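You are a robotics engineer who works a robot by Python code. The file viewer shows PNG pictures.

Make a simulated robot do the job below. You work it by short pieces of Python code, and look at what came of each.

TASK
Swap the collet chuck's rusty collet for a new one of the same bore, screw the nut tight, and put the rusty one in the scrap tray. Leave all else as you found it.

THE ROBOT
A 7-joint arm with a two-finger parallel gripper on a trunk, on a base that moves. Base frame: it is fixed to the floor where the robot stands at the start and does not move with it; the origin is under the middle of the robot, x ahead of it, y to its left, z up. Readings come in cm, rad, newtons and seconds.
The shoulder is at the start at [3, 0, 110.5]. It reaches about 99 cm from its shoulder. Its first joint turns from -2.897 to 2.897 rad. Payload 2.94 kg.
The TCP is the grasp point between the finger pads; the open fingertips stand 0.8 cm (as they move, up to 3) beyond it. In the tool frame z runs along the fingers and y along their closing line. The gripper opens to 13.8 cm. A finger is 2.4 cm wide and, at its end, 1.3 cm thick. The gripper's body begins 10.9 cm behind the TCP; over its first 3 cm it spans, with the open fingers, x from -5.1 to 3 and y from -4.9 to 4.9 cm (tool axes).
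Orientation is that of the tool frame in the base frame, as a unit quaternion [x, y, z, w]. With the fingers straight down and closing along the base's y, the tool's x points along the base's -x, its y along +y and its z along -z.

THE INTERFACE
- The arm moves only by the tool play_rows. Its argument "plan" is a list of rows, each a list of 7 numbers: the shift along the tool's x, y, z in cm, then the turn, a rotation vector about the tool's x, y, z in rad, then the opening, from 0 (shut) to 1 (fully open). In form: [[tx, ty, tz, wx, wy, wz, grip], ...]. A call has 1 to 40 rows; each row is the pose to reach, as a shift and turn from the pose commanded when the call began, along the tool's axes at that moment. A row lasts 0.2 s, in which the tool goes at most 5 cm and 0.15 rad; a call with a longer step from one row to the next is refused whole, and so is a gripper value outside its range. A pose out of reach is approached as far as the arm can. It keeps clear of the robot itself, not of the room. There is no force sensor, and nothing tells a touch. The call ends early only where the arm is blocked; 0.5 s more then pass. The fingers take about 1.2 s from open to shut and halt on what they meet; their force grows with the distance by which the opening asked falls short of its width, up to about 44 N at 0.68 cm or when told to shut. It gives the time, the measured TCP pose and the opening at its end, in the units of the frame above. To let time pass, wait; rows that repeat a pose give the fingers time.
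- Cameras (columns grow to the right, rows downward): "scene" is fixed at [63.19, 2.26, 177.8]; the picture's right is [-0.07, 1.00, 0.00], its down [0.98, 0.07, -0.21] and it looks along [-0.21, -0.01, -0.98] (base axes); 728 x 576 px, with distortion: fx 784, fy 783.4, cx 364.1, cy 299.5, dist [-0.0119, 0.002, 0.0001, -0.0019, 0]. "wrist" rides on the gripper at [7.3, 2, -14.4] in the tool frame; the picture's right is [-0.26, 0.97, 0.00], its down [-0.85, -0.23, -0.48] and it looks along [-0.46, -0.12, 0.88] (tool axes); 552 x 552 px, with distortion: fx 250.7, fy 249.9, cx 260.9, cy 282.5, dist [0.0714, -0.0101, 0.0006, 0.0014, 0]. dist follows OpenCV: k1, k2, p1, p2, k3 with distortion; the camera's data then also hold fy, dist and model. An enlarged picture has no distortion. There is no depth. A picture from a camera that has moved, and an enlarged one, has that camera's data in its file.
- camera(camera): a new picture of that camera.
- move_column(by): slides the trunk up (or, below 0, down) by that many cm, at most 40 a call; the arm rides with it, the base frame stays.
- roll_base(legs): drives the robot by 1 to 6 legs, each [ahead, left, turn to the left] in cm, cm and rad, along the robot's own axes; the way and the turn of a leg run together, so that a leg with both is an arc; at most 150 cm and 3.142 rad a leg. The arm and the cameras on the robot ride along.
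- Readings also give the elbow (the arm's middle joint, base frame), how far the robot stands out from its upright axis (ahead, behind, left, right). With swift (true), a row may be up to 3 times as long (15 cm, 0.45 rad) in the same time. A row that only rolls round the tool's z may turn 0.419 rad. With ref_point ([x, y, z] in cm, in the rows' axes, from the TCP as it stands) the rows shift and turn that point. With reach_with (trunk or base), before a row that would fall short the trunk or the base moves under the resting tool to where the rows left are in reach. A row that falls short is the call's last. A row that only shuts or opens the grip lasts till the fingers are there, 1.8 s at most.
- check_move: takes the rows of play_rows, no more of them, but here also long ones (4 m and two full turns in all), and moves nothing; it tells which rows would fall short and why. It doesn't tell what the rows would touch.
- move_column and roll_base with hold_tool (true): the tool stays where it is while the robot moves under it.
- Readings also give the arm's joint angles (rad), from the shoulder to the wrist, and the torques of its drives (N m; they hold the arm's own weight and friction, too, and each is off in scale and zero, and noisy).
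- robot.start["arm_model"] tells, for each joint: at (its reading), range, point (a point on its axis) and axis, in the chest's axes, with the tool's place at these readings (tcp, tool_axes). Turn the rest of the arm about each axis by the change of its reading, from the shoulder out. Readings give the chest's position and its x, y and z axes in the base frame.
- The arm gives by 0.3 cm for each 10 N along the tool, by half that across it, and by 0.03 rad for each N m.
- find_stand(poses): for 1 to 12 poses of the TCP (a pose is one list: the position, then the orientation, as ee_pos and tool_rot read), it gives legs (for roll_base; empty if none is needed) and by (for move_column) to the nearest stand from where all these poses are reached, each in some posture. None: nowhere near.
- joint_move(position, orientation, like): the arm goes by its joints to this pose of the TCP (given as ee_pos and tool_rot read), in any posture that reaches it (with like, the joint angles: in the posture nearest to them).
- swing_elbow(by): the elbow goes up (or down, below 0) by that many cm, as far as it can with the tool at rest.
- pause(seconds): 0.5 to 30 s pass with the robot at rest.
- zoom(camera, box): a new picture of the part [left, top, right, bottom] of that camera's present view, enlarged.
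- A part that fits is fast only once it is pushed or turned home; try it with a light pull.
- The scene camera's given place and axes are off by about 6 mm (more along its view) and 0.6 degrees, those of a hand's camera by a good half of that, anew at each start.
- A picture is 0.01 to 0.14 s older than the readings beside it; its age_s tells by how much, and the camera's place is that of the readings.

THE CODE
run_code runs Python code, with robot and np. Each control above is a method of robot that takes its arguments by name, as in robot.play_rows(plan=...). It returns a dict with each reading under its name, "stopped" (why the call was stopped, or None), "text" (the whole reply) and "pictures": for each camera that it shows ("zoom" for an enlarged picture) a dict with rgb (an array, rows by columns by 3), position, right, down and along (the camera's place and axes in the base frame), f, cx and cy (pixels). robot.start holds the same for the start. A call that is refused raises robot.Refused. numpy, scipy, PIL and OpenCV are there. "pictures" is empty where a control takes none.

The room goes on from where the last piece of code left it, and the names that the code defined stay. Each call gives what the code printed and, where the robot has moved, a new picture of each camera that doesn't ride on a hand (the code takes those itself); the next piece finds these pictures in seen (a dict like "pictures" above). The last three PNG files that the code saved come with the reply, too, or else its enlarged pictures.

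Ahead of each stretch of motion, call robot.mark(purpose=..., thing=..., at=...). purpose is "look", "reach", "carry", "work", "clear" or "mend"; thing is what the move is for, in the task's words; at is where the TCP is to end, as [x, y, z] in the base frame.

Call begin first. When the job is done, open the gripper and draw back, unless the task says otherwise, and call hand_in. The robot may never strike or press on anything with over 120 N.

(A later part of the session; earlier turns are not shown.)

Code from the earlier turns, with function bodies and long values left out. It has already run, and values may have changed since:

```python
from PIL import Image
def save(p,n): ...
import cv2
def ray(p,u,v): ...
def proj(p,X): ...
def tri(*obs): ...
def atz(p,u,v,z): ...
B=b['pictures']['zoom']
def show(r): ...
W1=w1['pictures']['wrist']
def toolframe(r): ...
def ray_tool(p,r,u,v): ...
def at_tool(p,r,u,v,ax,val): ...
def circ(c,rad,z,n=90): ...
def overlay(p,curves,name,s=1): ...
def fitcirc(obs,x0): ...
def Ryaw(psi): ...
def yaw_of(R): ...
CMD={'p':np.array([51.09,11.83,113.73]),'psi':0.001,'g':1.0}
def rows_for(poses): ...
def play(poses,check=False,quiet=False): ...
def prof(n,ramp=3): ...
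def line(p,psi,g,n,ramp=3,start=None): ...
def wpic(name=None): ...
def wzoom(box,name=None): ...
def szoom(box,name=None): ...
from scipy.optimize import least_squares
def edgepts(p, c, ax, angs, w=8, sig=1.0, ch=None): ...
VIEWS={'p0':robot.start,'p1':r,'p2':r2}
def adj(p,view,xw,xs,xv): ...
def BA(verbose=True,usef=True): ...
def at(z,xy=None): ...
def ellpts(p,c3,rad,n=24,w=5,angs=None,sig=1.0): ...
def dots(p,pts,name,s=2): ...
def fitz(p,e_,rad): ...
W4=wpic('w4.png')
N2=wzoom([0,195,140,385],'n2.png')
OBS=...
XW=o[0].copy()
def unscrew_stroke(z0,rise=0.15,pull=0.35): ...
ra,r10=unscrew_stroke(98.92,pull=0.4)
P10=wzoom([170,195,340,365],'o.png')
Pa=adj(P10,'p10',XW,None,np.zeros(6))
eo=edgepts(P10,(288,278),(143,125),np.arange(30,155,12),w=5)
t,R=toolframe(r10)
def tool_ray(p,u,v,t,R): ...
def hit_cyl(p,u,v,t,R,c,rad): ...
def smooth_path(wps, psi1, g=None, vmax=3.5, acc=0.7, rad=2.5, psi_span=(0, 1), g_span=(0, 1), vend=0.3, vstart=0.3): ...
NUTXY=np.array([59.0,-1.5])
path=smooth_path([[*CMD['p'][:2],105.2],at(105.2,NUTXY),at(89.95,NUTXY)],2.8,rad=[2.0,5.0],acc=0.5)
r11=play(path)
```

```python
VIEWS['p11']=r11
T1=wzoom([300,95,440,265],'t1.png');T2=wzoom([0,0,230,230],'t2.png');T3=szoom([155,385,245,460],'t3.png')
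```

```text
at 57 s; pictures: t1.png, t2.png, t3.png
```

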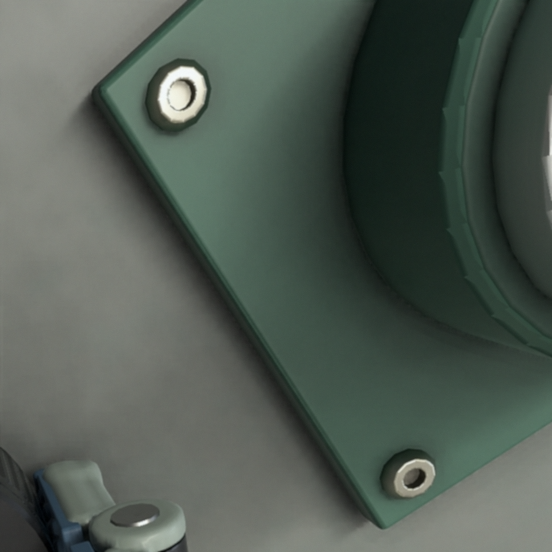

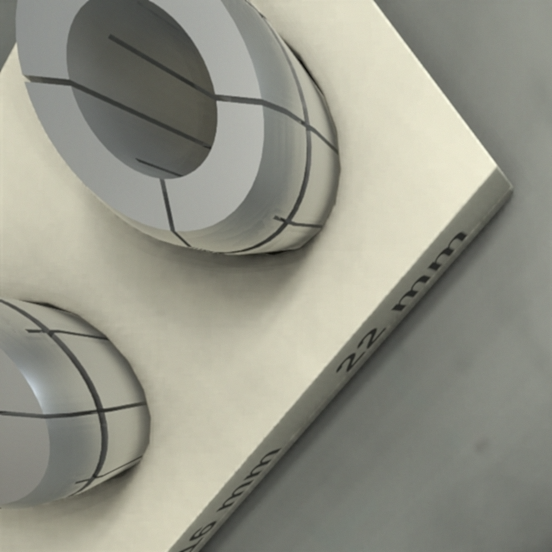

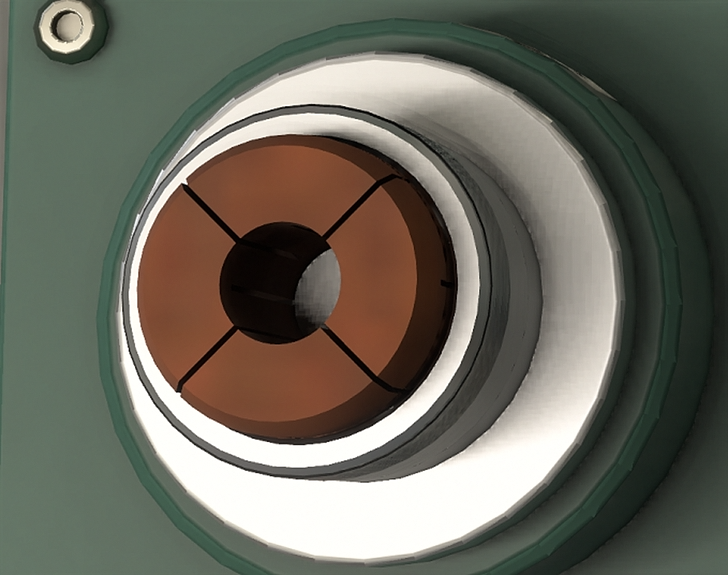

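```python
OBS+=[('fr',T1,'p11',181,93),('nr',T1,'p11',414,477),('rnl',T2,'p11',498,166)]
o=BA(); XW=o[0].copy(); XS=o[1].copy(); PT=o[3]
def sc(p): return adj(p,'s',None,XS,None)
def wr(p,vw): return adj(p,vw,XW,None,o[2].get(vw,np.zeros(6)))
def height_on_vertical(p,u,v,xy):
    o1,d1=ray(p,u,v);s=((np.array(xy)-o1[:2])@d1[:2])/(d1[:2]@d1[:2]);X=o1+s*d1;return X[2].round(2),np.linalg.norm(X[:2]-xy).round(2)
print('table',height_on_vertical(wr(T2,'p11'),513,188,PT['rnl'][:2]),height_on_vertical(wr(N2,'p5'),433,148,PT['rnl'][:2]),height_on_vertical(wr(N2,'p5'),246,38,PT['rfl'][:2]))
AXv=o[4][:2]
for nm,c_,ax_ in [('bore',(280.5,283),(61,61)),('rim',(304.5,290),(175,177))]:
    e_=edgepts(T3,c_,ax_,np.arange(0,360,15),w=4)
    s=least_squares(lambda y:np.linalg.norm(e_-y[:2],axis=1)-y[2],[*c_,ax_[0]],loss='soft_l1')
    z,_=height_on_vertical(sc(T3),*s.x[:2],AXv)
    print(nm,s.x,z,_,np.linalg.norm(atz(sc(T3),s.x[0]+s.x[2],s.x[1],z)-atz(sc(T3),s.x[0],s.x[1],z)))
```

```text
rms 0.6976479406902515 max 4.2292591191793605
xw [ 0.098  0.146 -0.095 -0.003  0.005  0.003] xs [-0.27  -0.532 -0.356 -0.001 -0.    -0.   ]
{'p0': array([-0.002, -0.027, -0.005, -0.   ,  0.   , -0.001]), 'p1': array([-0.008,  0.003,  0.021, -0.001,  0.   ,  0.001]), 'p2': array([-0.008, -0.015,  0.009, -0.001, -0.   ,  0.001]), 'p3': array([-0.024, -0.071,  0.037, -0.001,  0.001, -0.   ]), 'p4': array([ 0.05 ,  0.098, -0.001,  0.001, -0.   , -0.   ]), 'p5': array([-0.096,  0.016, -0.076,  0.001,  0.001, -0.001]), 'p6': array([ 0.039, -0.037, -0.03 , -0.   , -0.   , -0.   ]), 'p10': array([-0.,  0.,  0.,  0., -0.,  0.]), 'p11': array([ 0.039,  0.053,  0.042, -0.   , -0.   , -0.   ]), 's': None}
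{'c10': array([71.115, 11.891, 91.703]), 'c16': array([71.78 ,  4.943, 91.703]), 'c22': array([72.448, -1.996, 91.697]), 'fl': array([ 64.763, -21.253,  87.676]), 'fr': array([ 63.745, -10.321,  87.683]), 'nl': array([ 55.821, -22.102,  87.672]), 'nr': array([ 54.765, -11.178,  87.679]), 'rfl': array([76.193, -5.135, 88.88 ]), 'rfr': array([74.243, 15.646, 88.878]), 'rnl': array([69.297, -5.751, 88.887]), 'rnr': array([67.335, 15.014, 88.872]), 'tab': array([42.723, 17.077, 86.466])}
hole [ 59.768 -16.215  98.455   1.544] caps [ 1.533  7.598 -4.31   7.681 -7.947  5.57  -1.558  5.715 -5.546] pad [ 1.209  4.366  2.516 -0.862]
table (np.float64(86.89), np.float64(0.02)) (np.float64(86.69), np.float64(0.03)) (np.float64(86.6), np.float64(0.03))
bore [280.147 282.59   60.92 ] 97.78 0.01 0.8008862747677816
rim [303.532 289.623 175.941] 96.33 0.02 2.3544911382760456
at 57 s; pictures: none, as the robot has not moved
```

```python
AX=np.array([59.76,-16.2])
robot.mark(purpose='clear',thing='nut of the collet chuck',at=[59,-1.5,89.8])
pn=at(89.8,NUTXY)
r=play([(pn,2.8,0.0),(pn,2.8,0.54)])
rn=r; PN=wzoom([170,195,340,365],'n.png')
robot.mark(purpose='reach',thing='rusty collet',at=[59.76,-16.2,99.45])
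path=smooth_path([[*CMD['p'][:2],104.3],at(104.3),at(99.45)],2.7,g=0.42,rad=[5.0,2.5],acc=0.6,g_span=(0.35,0.7))
path+=[(path[-1][0],2.7,0.0)]
r12=play(path)
W12=wpic('w.png');P12=wzoom([190,190,330,330],'o.png')
```

```text
t 57.4 stopped None pos [59.06 -1.49 89.84] err [-0.06 -0.03  0.08] dpsi -0.002 tilt [ 0. -0.] gap 7.41
   q [0.12, 0.459, 0.384, 2.016, -0.257, 0.712, -2.375] tau [-0.13, -15.57, 1.19, -6.23, -0.02, -0.14, 0.06]
t 61.9 stopped None pos [ 59.82 -16.21  99.28] err [-0.06 -0.05 -0.13] dpsi -0.006 tilt [-0.004  0.001] gap 3.85
   q [0.417, 0.29, 0.321, 1.915, -0.112, 0.958, -2.738] tau [-0.2, -14.27, 0.28, -7.38, -0.07, -0.02, 0.05]
at 62 s; pictures: scene, n.png, w.png, o.png
```

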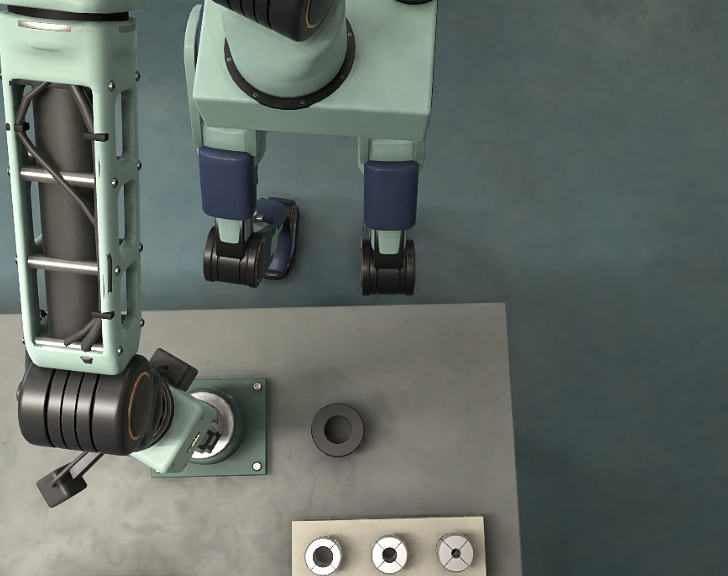

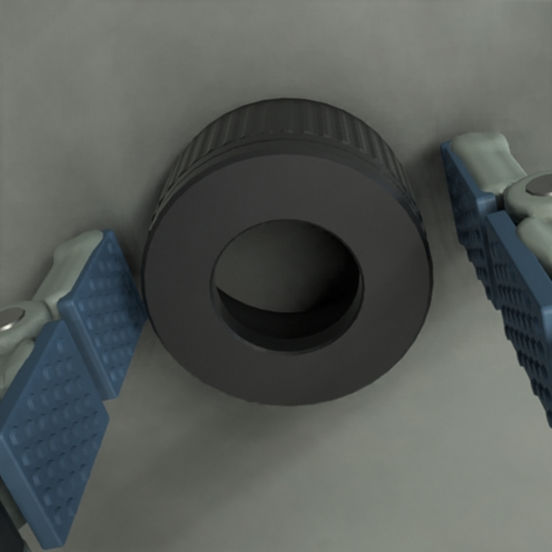

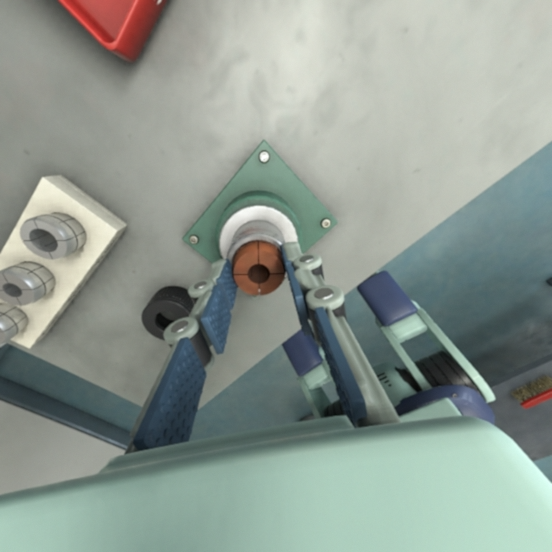

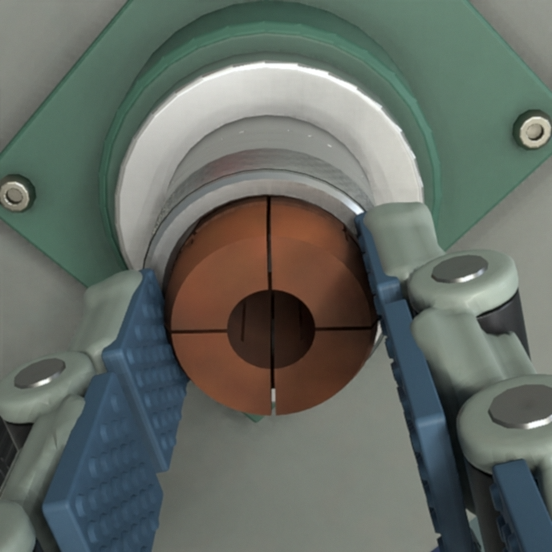

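```python
VIEWS['p12']=r12
Tt=wzoom([45,0,175,130],'t.png')
Image.fromarray(W4['rgb'][120:340,400:552]).resize((608,880),Image.LANCZOS).save('t4.png')
Tp=t['pictures']['zoom'] if isinstance(t,dict) else None
print(Tp is None)
```

```text
True
at 62 s; pictures: t.png, t4.png
```

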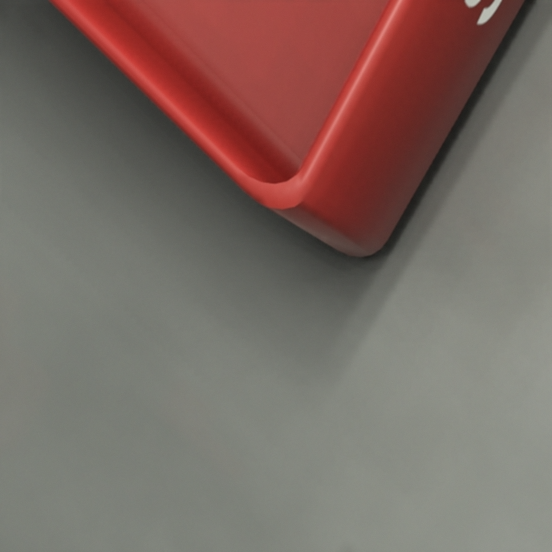

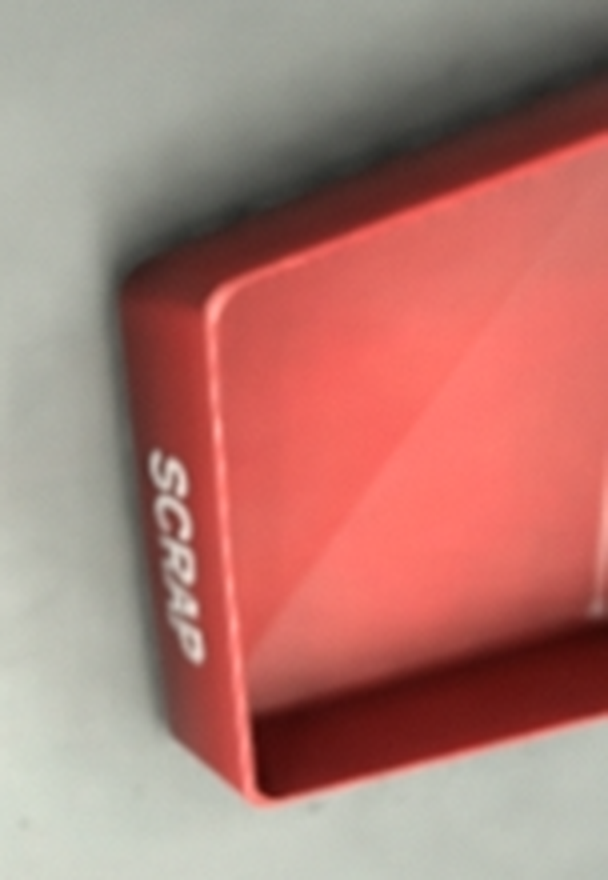

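```python
W4a=wr(W4,'p4');Tta=wr(Tt,'p12');Ba=wr(B,'p0')
c1=tri((W4a,400+213/4,120+298/4),(Tta,288,200),(Ba,376,347));print('near +y corner',c1)
zr=c1[0][2]
print('near -y',atz(W4a,400+256/4,120+804/4,zr),'far +y',atz(Ba,434,412,zr),'floor far -y',atz(W4a,400+595/4,120+615/4,86.9))
W1a=wr(W1,'p1');print([atz(W1a,u,v,zr) for u,v in [(182,397),(127,414)]])
robot.mark(purpose='carry',thing='rusty collet',at=[59.76,-16.2,100.4])
r13=play([(at(z),2.7,0.0) for z in (99.7,100.05,100.4)])
```

```text
near +y corner (array([ 76.709, -17.357,  89.725]), [0.08, 0.03, 0.04])
near -y [ 78.137 -31.775  89.725] far +y [ 87.413 -16.546  89.725] floor far -y [ 87.864 -30.291  86.9  ]
[array([ 87.025, -16.387,  89.725]), array([ 88.602, -30.541,  89.725])]
t 63.3 stopped None pos [ 59.67 -16.27 100.36] err [-0.21 -0.11  0.  ] dpsi -0.006 tilt [-0.002 -0.002] gap 0.0
   q [0.421, 0.271, 0.325, 1.906, -0.103, 0.983, -2.747] tau [-0.67, -13.62, 0.17, -7.43, -0.11, -0.04, 0.12]
at 63 s; pictures: scene
```

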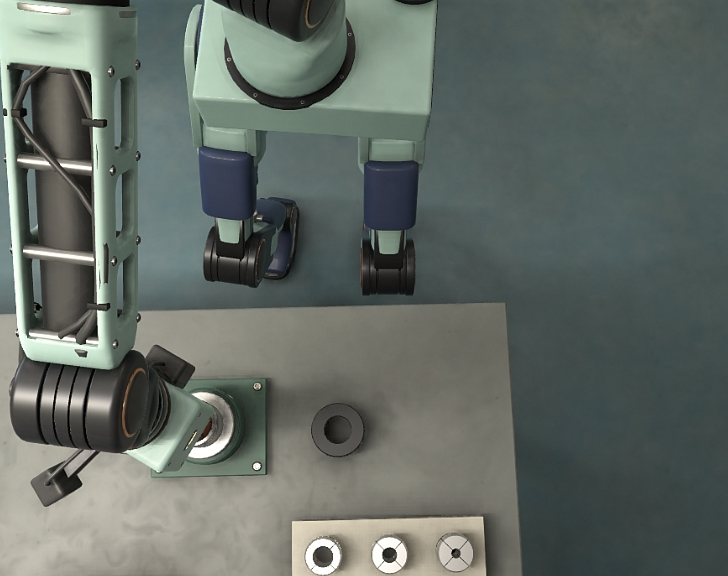

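```python
W13=wpic('w.png');P13=wzoom([190,190,330,330],'o.png');S13=szoom([155,385,245,460],'s.png')
```

```text
at 63 s; pictures: w.png, o.png, s.png
```

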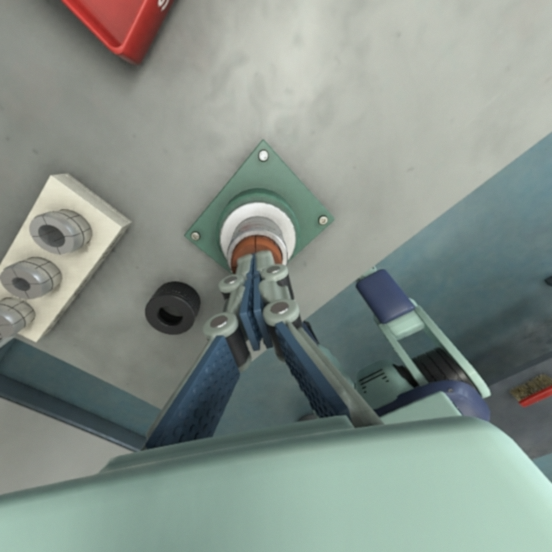

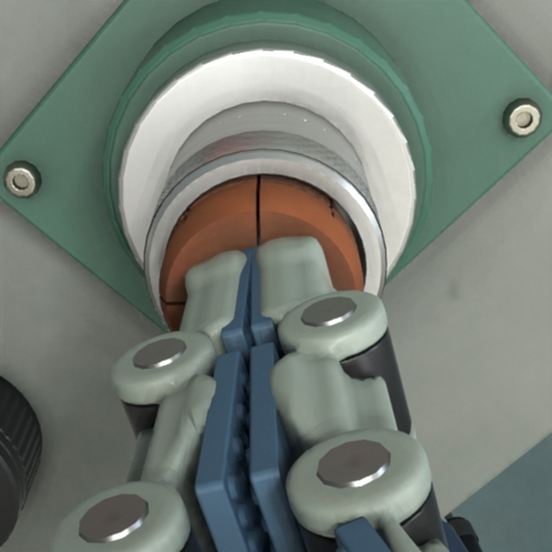

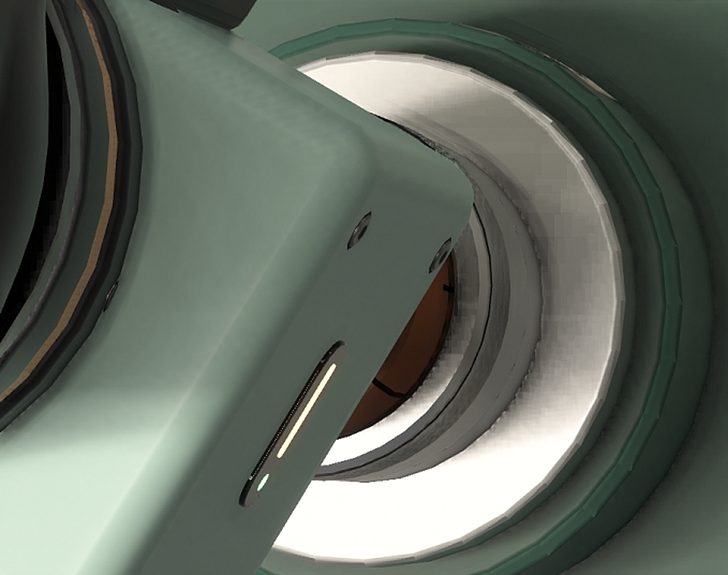

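```python
VIEWS['p13']=r13
def tipz(p,vw,uv):
    t,R=toolframe(VIEWS[vw]);o1,d1=tool_ray(adj(p,vw,XW,None,np.zeros(6)),*uv,t,R);return o1+d1*(1.2-o1[0])/d1[0]
print('closed',tipz(P13,'p13',(252,248)),'on collet',tipz(P12,'p12',(149,270)),tipz(P12,'p12',(357,215)))
t,R=toolframe(r12);Pa=adj(P12,'p12',XW,None,np.zeros(6))
eb=edgepts(P12,(271,329),(44,39),np.arange(10,360,20),w=4)
x,sd=fitz(Pa,eb,0.8);print('bore centre',x,sd,R.T@(x-t))
def prof_pt(p,u,v,xy,zs):
    return [(z,round(float(np.linalg.norm(atz(p,u,v,z)[:2]-xy)),2)) for z in zs]
# profile from the slit of a new collet, seen from the side: intersect with the slit's plane
def slit_profile(p,pts,c,dirv):
    n=np.array([-dirv[1],dirv[0],0]);out=[]
    for u,v in pts:
        o1,d1=ray(p,u,v);X=o1+d1*((c-o1)@n)/(d1@n);out.append((round(float((X-c)[:2]@dirv),2),round(float(c[2]-X[2]),2)))
    return out
T2a=wr(T2,'p11');c=PT['c22']
a1=atz(T2a,216,98,c[2]);a2=atz(T2a,260,101,c[2]);dv=(a2-c)[:2];print(a1-c,a2-c);dv/=np.linalg.norm(dv)
print(slit_profile(T2a,[(216,98),(260,101),(285,111),(306,124),(337,150)],c,dv))
N2a=wr(N2,'p5')
a2=atz(N2a,272,216,c[2]);dv=(a2-c)[:2];print(a2-c);dv/=np.linalg.norm(dv)
print(slit_profile(N2a,[(250,218),(272,216),(290,207),(302,197),(323,182)],c,dv))
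Image.fromarray(N2['rgb'][120:420,100:350]).resize((1000,1200),Image.LANCZOS).save('o.png')
Image.fromarray(P12['rgb'][150:430,130:410]).resize((1120,1120),Image.LANCZOS).save('o2.png')
```

```text
closed [ 1.2   -0.093  2.431] on collet [ 1.2   -2.134  2.593] [1.2   1.869 2.643]
bore centre [ 59.759 -16.039  97.708] 0.003 [-0.123 -0.129  1.572]
[-0.735 -0.814  0.   ] [-1.146 -1.339  0.   ]
[(1.02, 0.14), (1.76, -0.0), (1.95, 0.41), (1.98, 1.1), (1.8, 2.86)]
[-1.223 -1.439  0.   ]
[(1.05, 0.13), (1.89, -0.0), (2.09, 0.63), (1.95, 1.49), (1.87, 2.83)]
at 63 s; pictures: o.png, o2.png
```

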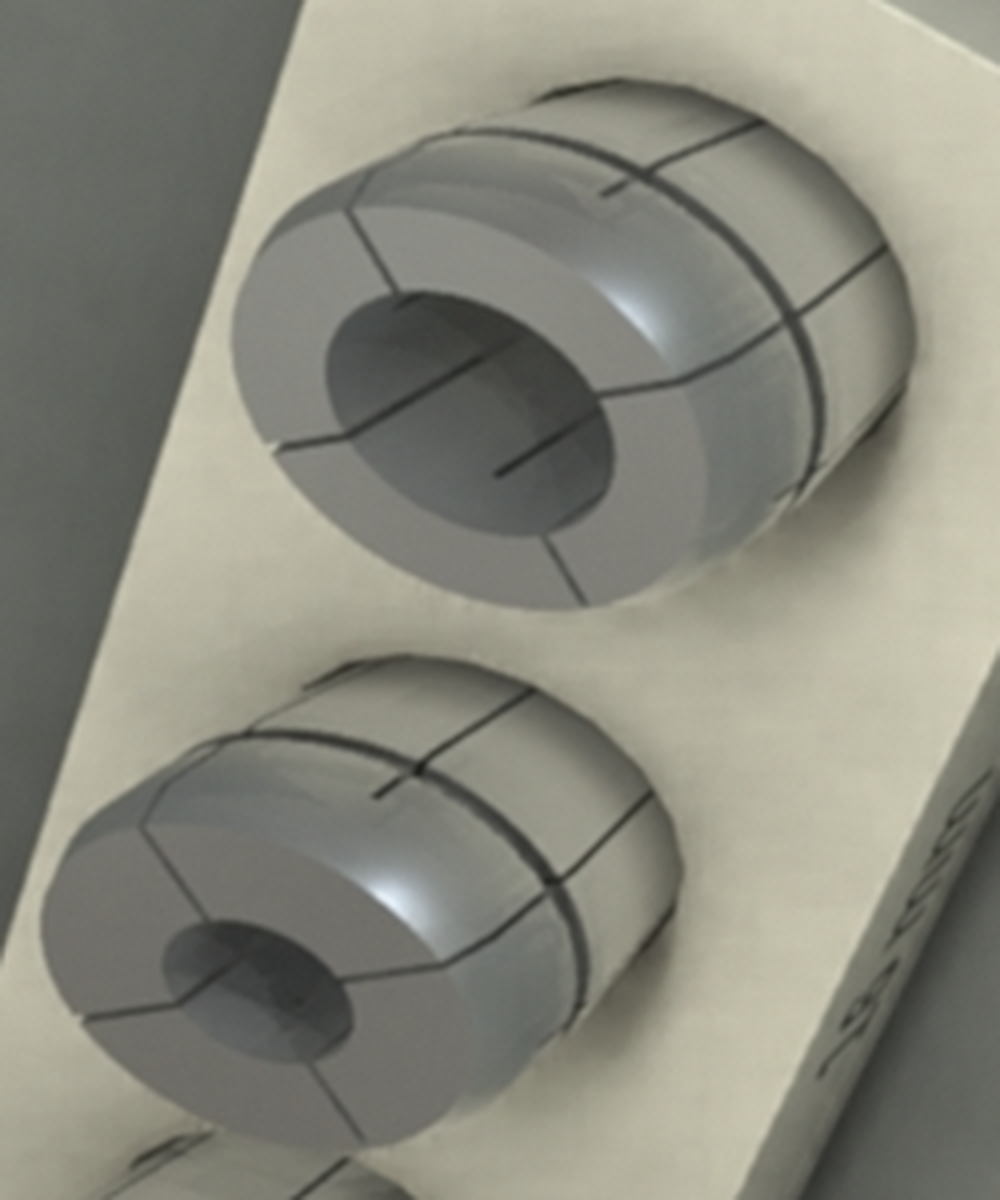

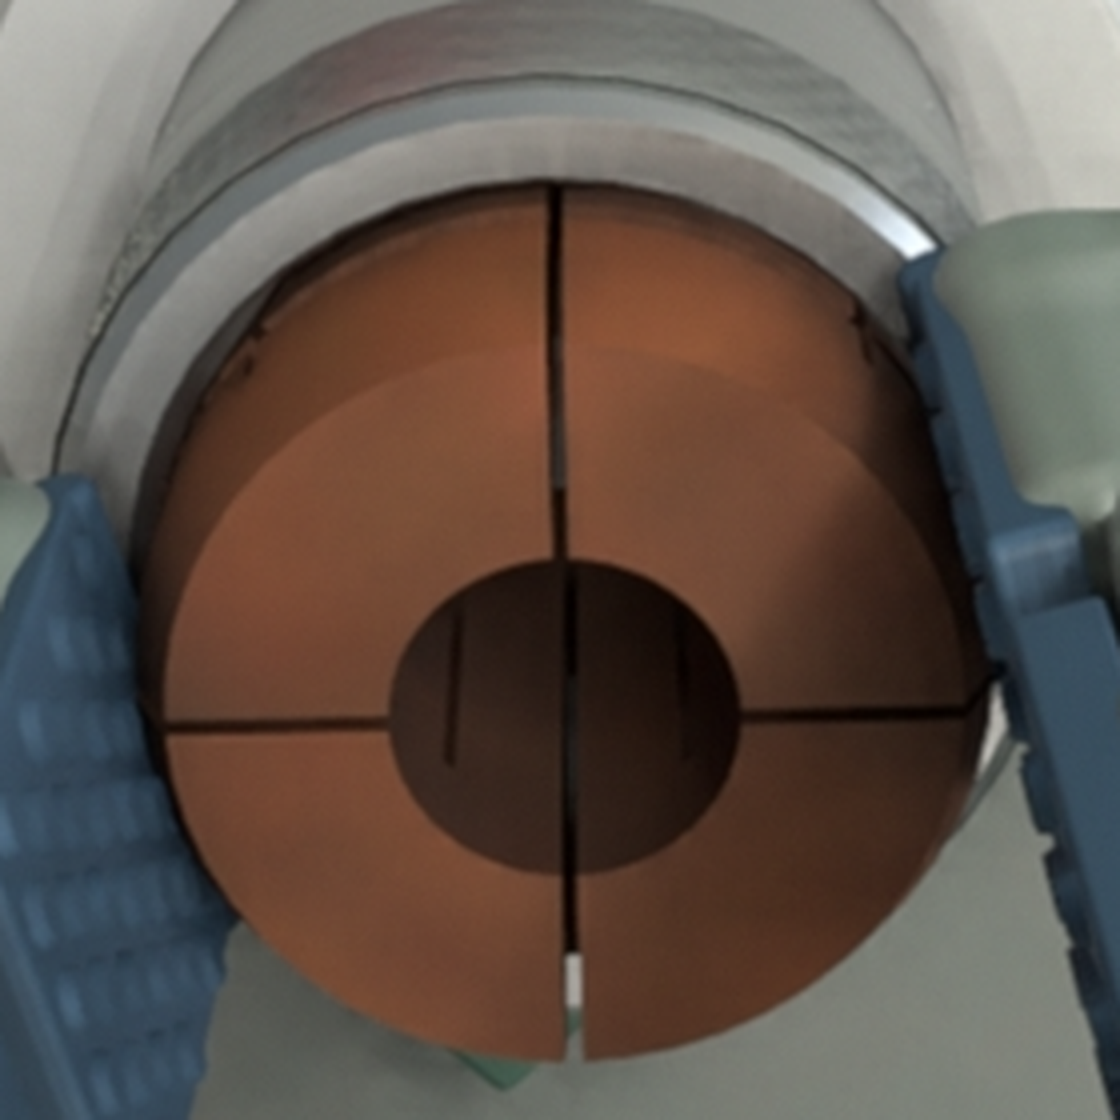

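```python
robot.mark(purpose='mend',thing='rusty collet',at=[59.76,-16.2,99.1])
path=[(at(100.75),2.7,0.0),(at(100.75),2.7,0.40),(at(100.2),2.7,0.40),(at(99.5),2.7,0.40),(at(99.15),2.7,0.40),(at(99.15),2.7,0.0)]
r14=play(path)
P14=wzoom([190,190,330,330],'o1.png')
robot.mark(purpose='work',thing='rusty collet',at=[59.76,-16.2,99.1])
r15=play(line(at(99.15),2.5,0.0,3,1))
P15=wzoom([190,190,330,330],'o2.png')
```

```text
t 65.9 stopped None pos [ 59.64 -16.2   99.26] err [-0.24 -0.04  0.15] dpsi -0.006 tilt [-0.004  0.001] gap 3.83
   q [0.415, 0.29, 0.323, 1.92, -0.113, 0.953, -2.735] tau [-0.71, -13.99, -0.03, -7.4, -0.15, -0.1, 0.1]
t 66.8 stopped None pos [ 59.64 -16.18  99.27] err [-0.24 -0.02  0.16] dpsi 0.001 tilt [-0.001 -0.002] gap 3.83
   q [0.389, 0.284, 0.291, 1.923, -0.103, 0.948, -2.55] tau [-0.52, -14.08, -0.28, -7.51, -0.1, -0.22, 0.05]
at 67 s; pictures: scene, o1.png, o2.png
```

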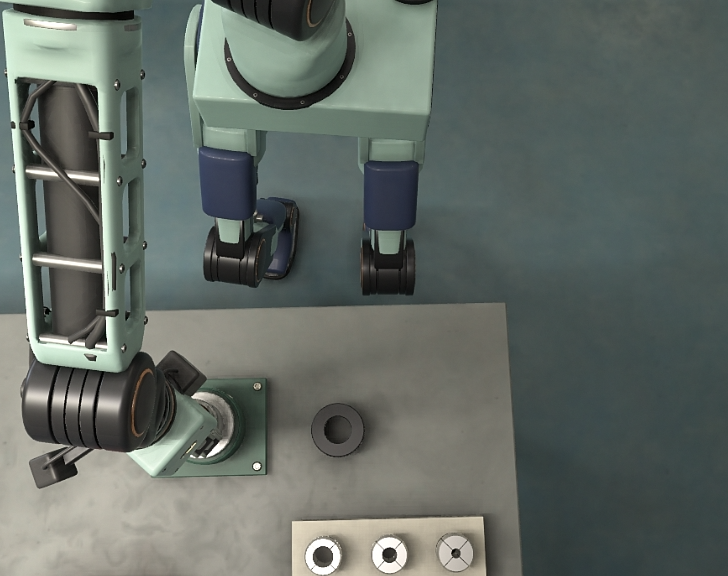

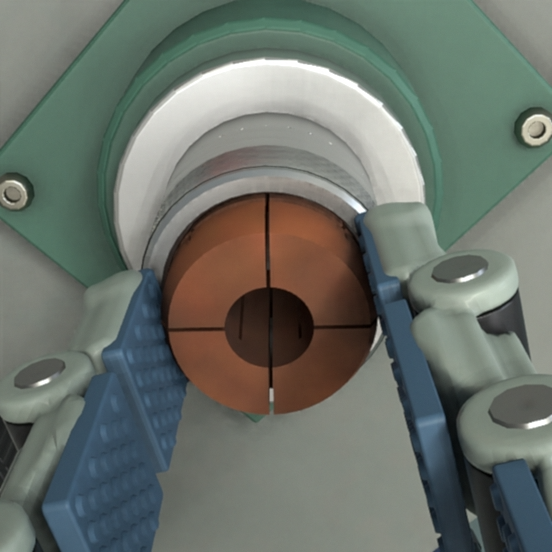

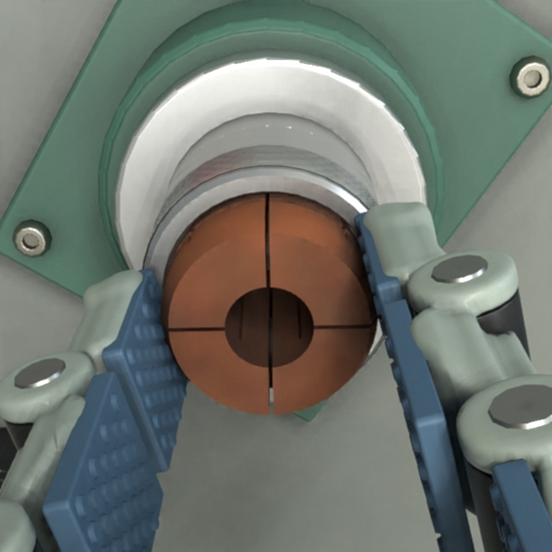

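```python
robot.mark(purpose='carry',thing='rusty collet',at=[59.76,-16.2,99.55])
r16=play(line(at(99.55),2.4,0.0,4,1))
P16=wzoom([190,190,330,330],'o2.png')
```

```text
t 67.9 stopped None pos [ 59.82 -16.23  99.6 ] err [-0.06 -0.07  0.09] dpsi -0.006 tilt [-0.001 -0.004] gap 3.83
   q [0.375, 0.279, 0.276, 1.918, -0.098, 0.956, -2.45] tau [0.08, -16.1, 0.13, -7.91, 0.05, -0.19, 0.02]
at 68 s; pictures: scene, o2.png
```

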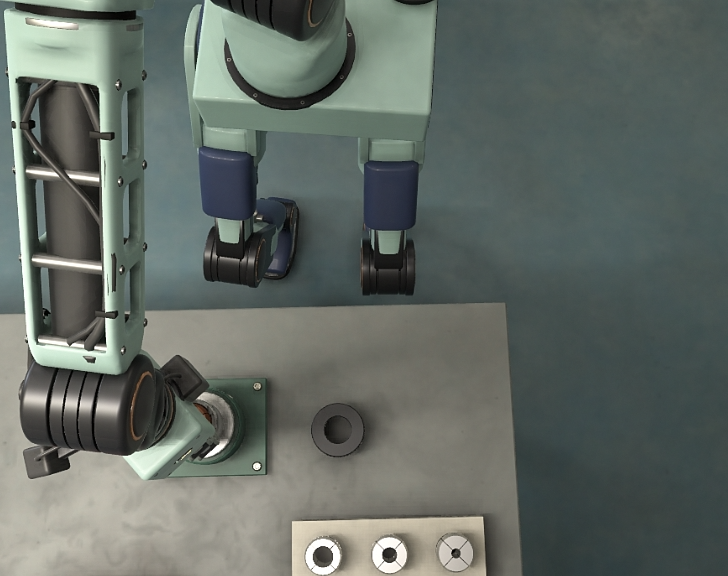

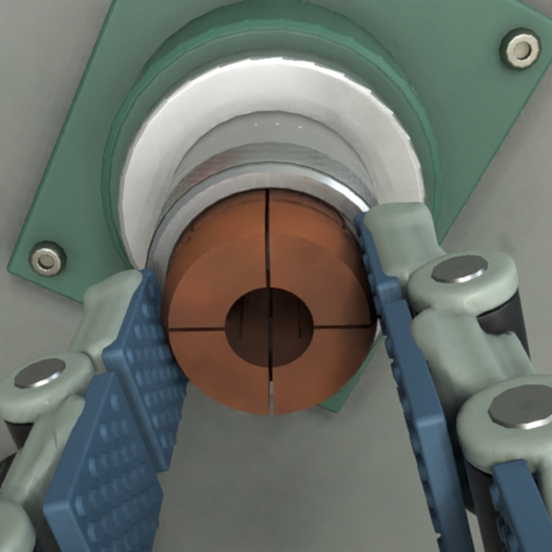

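```python
TR=np.array([81.5,-23.5])
path=smooth_path([[*CMD['p'][:2],105.3],at(100.5,TR),at(92.8,TR)],2.4,rad=[2.3,4.5],acc=0.5,vmax=3.2)
print(len(path));print(np.array([p for p,_,_ in path]))
ck=play(path,check=True);print(ck['text'])
if 'every row' in ck['text']:
    robot.mark(purpose='carry',thing='rusty collet',at=[81.5,-23.5,92.8])
    r17=play(path)
    W17=wpic('w.png');P17=wzoom([190,190,330,330],'o.png');S17=szoom([155,385,245,460],'s.png')
```

```text
18
[[ 59.88  -16.16  100.052]
 [ 59.88  -16.16  101.081]
 [ 59.88  -16.16  102.6  ]
 [ 60.311 -16.305 104.504]
 [ 62.561 -17.06  104.703]
 [ 65.326 -17.989 104.087]
 [ 68.261 -18.974 103.434]
 [ 71.197 -19.96  102.781]
 [ 74.05  -20.918 102.145]
 [ 76.638 -21.787 101.569]
 [ 78.909 -22.55  100.889]
 [ 80.559 -23.104  99.572]
 [ 81.377 -23.378  97.887]
 [ 81.605 -23.455  96.293]
 [ 81.62  -23.46   94.97 ]
 [ 81.62  -23.46   93.94 ]
 [ 81.62  -23.46   93.204]
 [ 81.62  -23.46   92.76 ]]
every row is in reach
t 72.4 stopped None pos [ 81.48 -23.71  92.81] err [-0.14 -0.25  0.05] dpsi -0.004 tilt [-0.001 -0.002] gap 3.83
   q [0.291, 0.984, 0.201, 0.913, -0.176, 1.258, -2.522] tau [-0.03, -27.8, 0.93, -8.88, -0.03, -0.08, 0.07]
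at 72 s; pictures: scene, w.png, o.png, s.png
```

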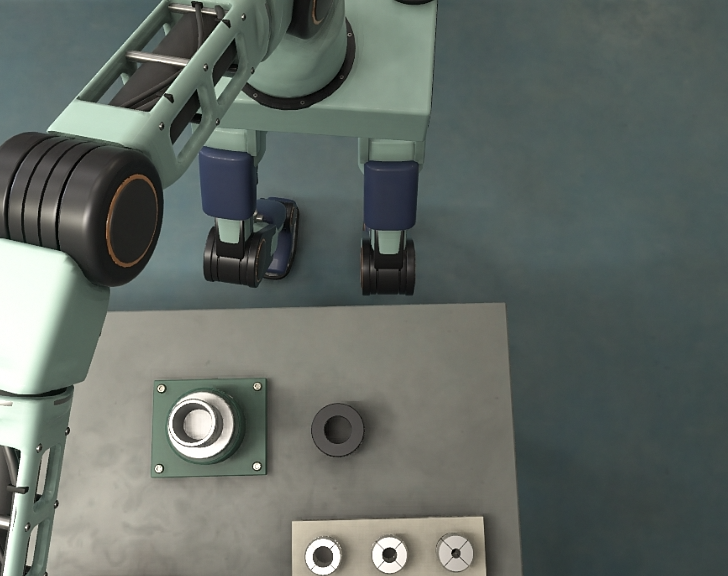

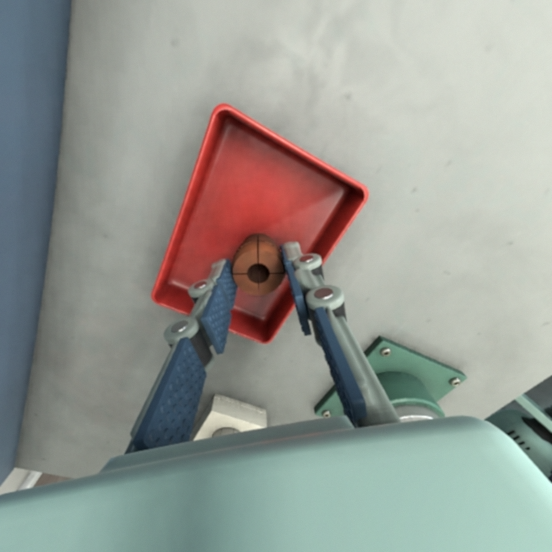

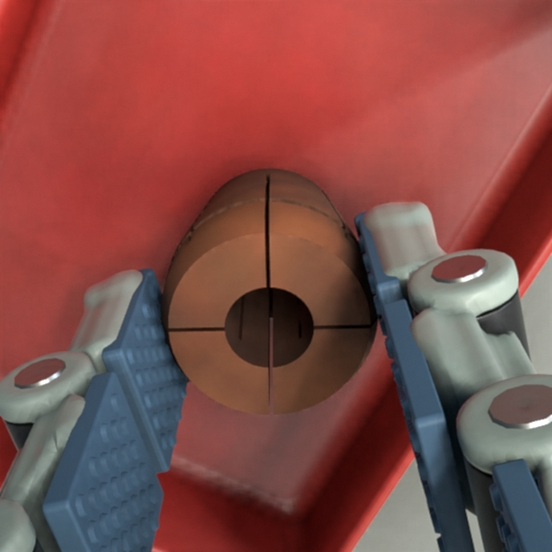

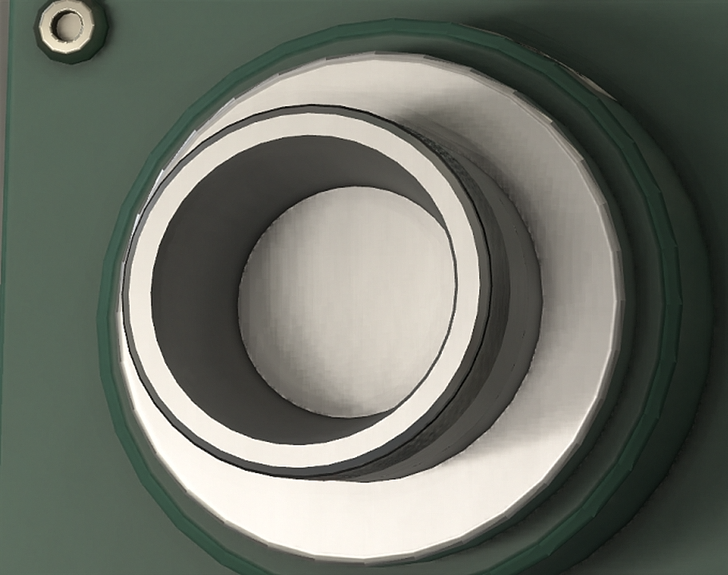

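```python
robot.mark(purpose='clear',thing='rusty collet',at=[81.5,-23.5,92.65])
pn=at(92.65,TR)
r=play([(pn,2.4,0.0),(pn,2.4,0.40)])
P18=wzoom([190,190,330,330],'n.png')
C16=PT['c16'][:2].copy()
path=smooth_path([[*CMD['p'][:2],98.8],at(98.8,C16),at(93.05,C16)],2.6,rad=[3.5,3.2],acc=0.6,vmax=3.8,psi_span=(0.2,0.8))
path+=[(path[-1][0],2.6,0.0)]
print(len(path));print(np.array([p for p,_,_ in path]))
ck=play(path,check=True);print(ck['text'])
if 'every row' in ck['text']:
    robot.mark(purpose='reach',thing='new 16 mm collet',at=[*map(float,C16),93.05])
    r19=play(path)
    W19=wpic('w.png');P19=wzoom([190,190,330,330],'o.png')
```

```text
t 73.2 stopped None pos [ 81.63 -23.65  92.69] err [ 0.01 -0.19  0.08] dpsi -0.004 tilt [-0.001 -0.002] gap 5.48
   q [0.291, 0.988, 0.201, 0.911, -0.178, 1.258, -2.522] tau [-0.07, -25.09, 0.6, -8.13, -0.02, -0.07, 0.03]
19
[[ 81.62  -23.46   93.188]
 [ 81.62  -23.46   94.336]
 [ 81.603 -23.411  96.051]
 [ 81.288 -22.488  98.062]
 [ 80.415 -19.933  98.795]
 [ 79.306 -16.689  98.79 ]
 [ 78.108 -13.183  98.786]
 [ 76.91   -9.677  98.781]
 [ 75.764  -6.324  98.776]
 [ 74.729  -3.295  98.772]
 [ 73.805  -0.59   98.768]
 [ 72.991   1.791  98.764]
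 [ 72.311   3.78   98.321]
 [ 71.961   4.805  96.899]
 [ 71.9     4.983  95.428]
 [ 71.9     4.983  94.28 ]
 [ 71.9     4.983  93.474]
 [ 71.9     4.983  93.01 ]
 [ 71.9     4.983  93.01 ]]
every row is in reach
t 77.8 stopped None pos [71.83  5.02 93.03] err [-0.07   0.037  0.02 ] dpsi 0.001 tilt [ 0.001 -0.002] gap 3.9
   q [-0.086, 0.709, 0.281, 1.442, -0.216, 1.021, -2.187] tau [-0.68, -20.92, 0.82, -7.52, -0.15, 0.01, 0.1]
at 78 s; pictures: scene, n.png, w.png, o.png
```

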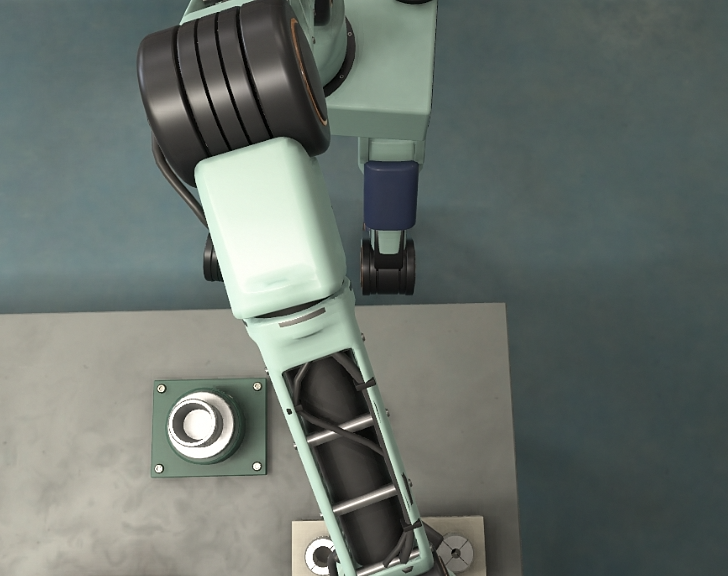

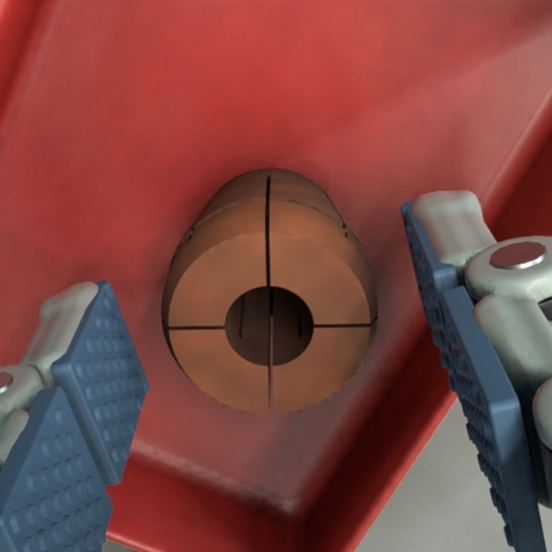

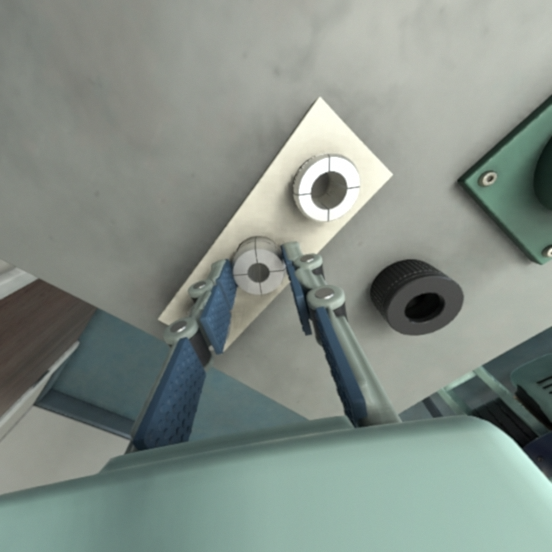

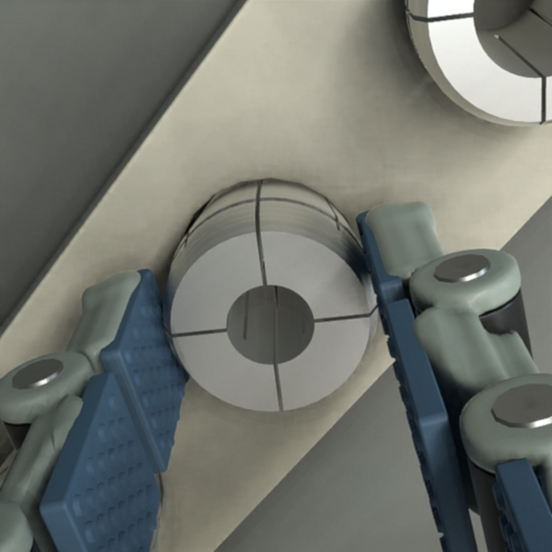

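```python
VIEWS.update(p14=r14,p16=r16,p17=r17,p19=r19)
def fit_tool(p,vw,e_,rad):
    t,R=toolframe(VIEWS[vw]);pa=adj(p,vw,XW,None,np.zeros(6));rays=[tool_ray(pa,u,v,t,R) for u,v in e_]
    def res(x): return [np.linalg.norm((o1+d1*(x[2]-o1[2])/d1[2])[:2]-x[:2])-rad for o1,d1 in rays]
    s=least_squares(res,[0,0,1.3],loss='soft_l1',f_scale=.01);return s.x,np.std(s.fun).round(4)
angs=[a for a in range(15,360,10) if min(a%90,90-a%90)>12]
for nm,p,vw,c_ in [('fail',P12,'p12',(271,329)),('deep',P14,'p14',(269.5,327)),('deep2',P16,'p16',(269.5,327)),('tray',P17,'p17',(269.5,327)),('new',P19,'p19',(271,324.5))]:
    e_=edgepts(p,c_,(44,39.5),angs,w=4)
    e2=edgepts(p,(c_[0]+.5,c_[1]-3),(101,90),[a for a in range(40,145,6) if abs(a-88)>6],w=5)
    print(nm,fit_tool(p,vw,e_,0.8),cv2.fitEllipse(e_.astype(np.float32)), 'far edge v',e2[:,1].max().round(1))
Image.fromarray(np.hstack([P14['rgb'][150:430,130:410],P19['rgb'][150:430,130:410]])).resize((1680,840),Image.LANCZOS).save('o2.png')
```

```text
fail (array([-0.118, -0.13 ,  1.561]), np.float64(0.0031)) ((270.6123962402344, 328.8599548339844), (79.15373992919922, 88.17826080322266), 91.39663696289062) far edge v 413.6
deep (array([ 0.182, -0.08 ,  1.488]), np.float64(0.0025)) ((268.9033203125, 326.9862060546875), (80.02798461914062, 89.093505859375), 91.042236328125) far edge v 413.4
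deep2 (array([-0.002, -0.009,  1.585]), np.float64(0.0028)) ((268.9526672363281, 326.9525146484375), (80.14744567871094, 89.0390853881836), 90.3437728881836) far edge v 412.9
tray (array([-0.109, -0.202,  1.37 ]), np.float64(0.0026)) ((268.8885498046875, 327.0758972167969), (79.80266571044922, 89.07683563232422), 91.28108978271484) far edge v 412.4
new (array([ 0.033, -0.077,  1.644]), np.float64(0.0028)) ((269.8341979980469, 324.3052673339844), (79.45809936523438, 87.9551773071289), 90.56978607177734) far edge v 409.6
at 78 s; pictures: o2.png
```

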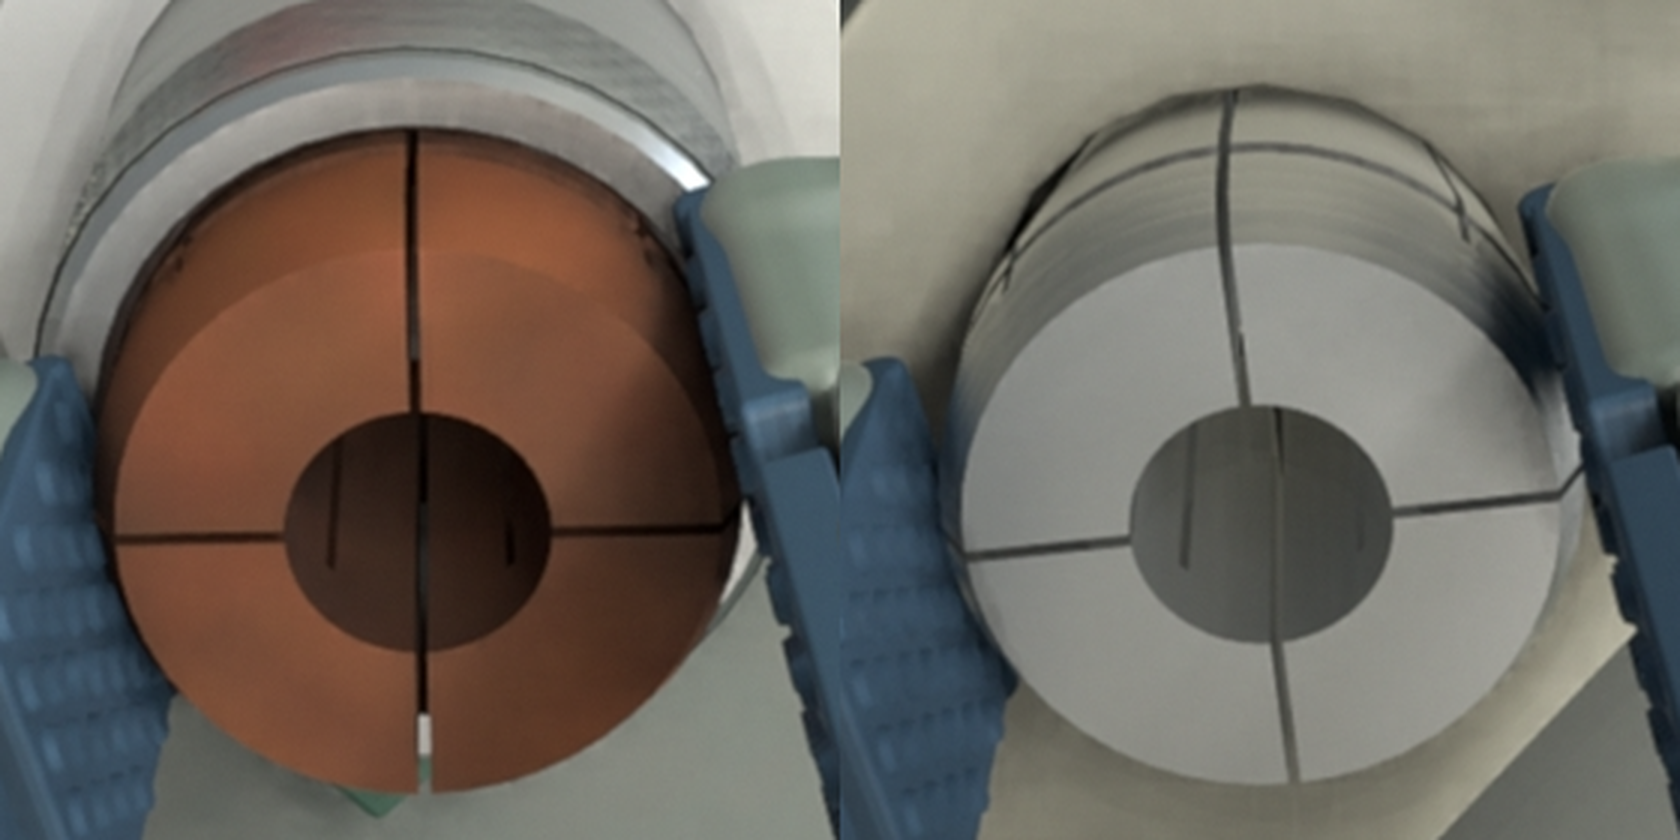

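```python
U1=wzoom([280,85,410,230],'u1.png');U2=wzoom([440,140,552,280],'u2.png');U3=wzoom([135,280,215,360],'u3.png')
for nm,p,vw in [('12',P12,'p12'),('14',P14,'p14'),('16',P16,'p16'),('17',P17,'p17'),('19',P19,'p19'),('19b',U1,'p19')]:
    t,R=toolframe(VIEWS[vw]);print(nm,t,p['position'],R.T@(np.array(p['position'])-t))
```

```text
12 [ 59.82 -16.21  99.28] [ 65.69 -21.19 113.79] [  7.391   1.961 -14.537]
14 [ 59.64 -16.2   99.26] [ 65.65 -21.29 113.71] [  7.565   1.999 -14.478]
16 [ 59.82 -16.23  99.6 ] [ 63.86 -22.7  113.99] [  7.382   2.054 -14.372]
17 [ 81.48 -23.71  92.81] [ 85.57 -30.04 107.41] [  7.309   1.904 -14.591]
19 [71.83  5.02 93.03] [ 77.23  -0.51 107.53] [  7.511   1.984 -14.479]
19b [71.83  5.02 93.03] [ 77.23  -0.51 107.53] [  7.511   1.984 -14.479]
at 78 s; pictures: u1.png, u2.png, u3.png
```

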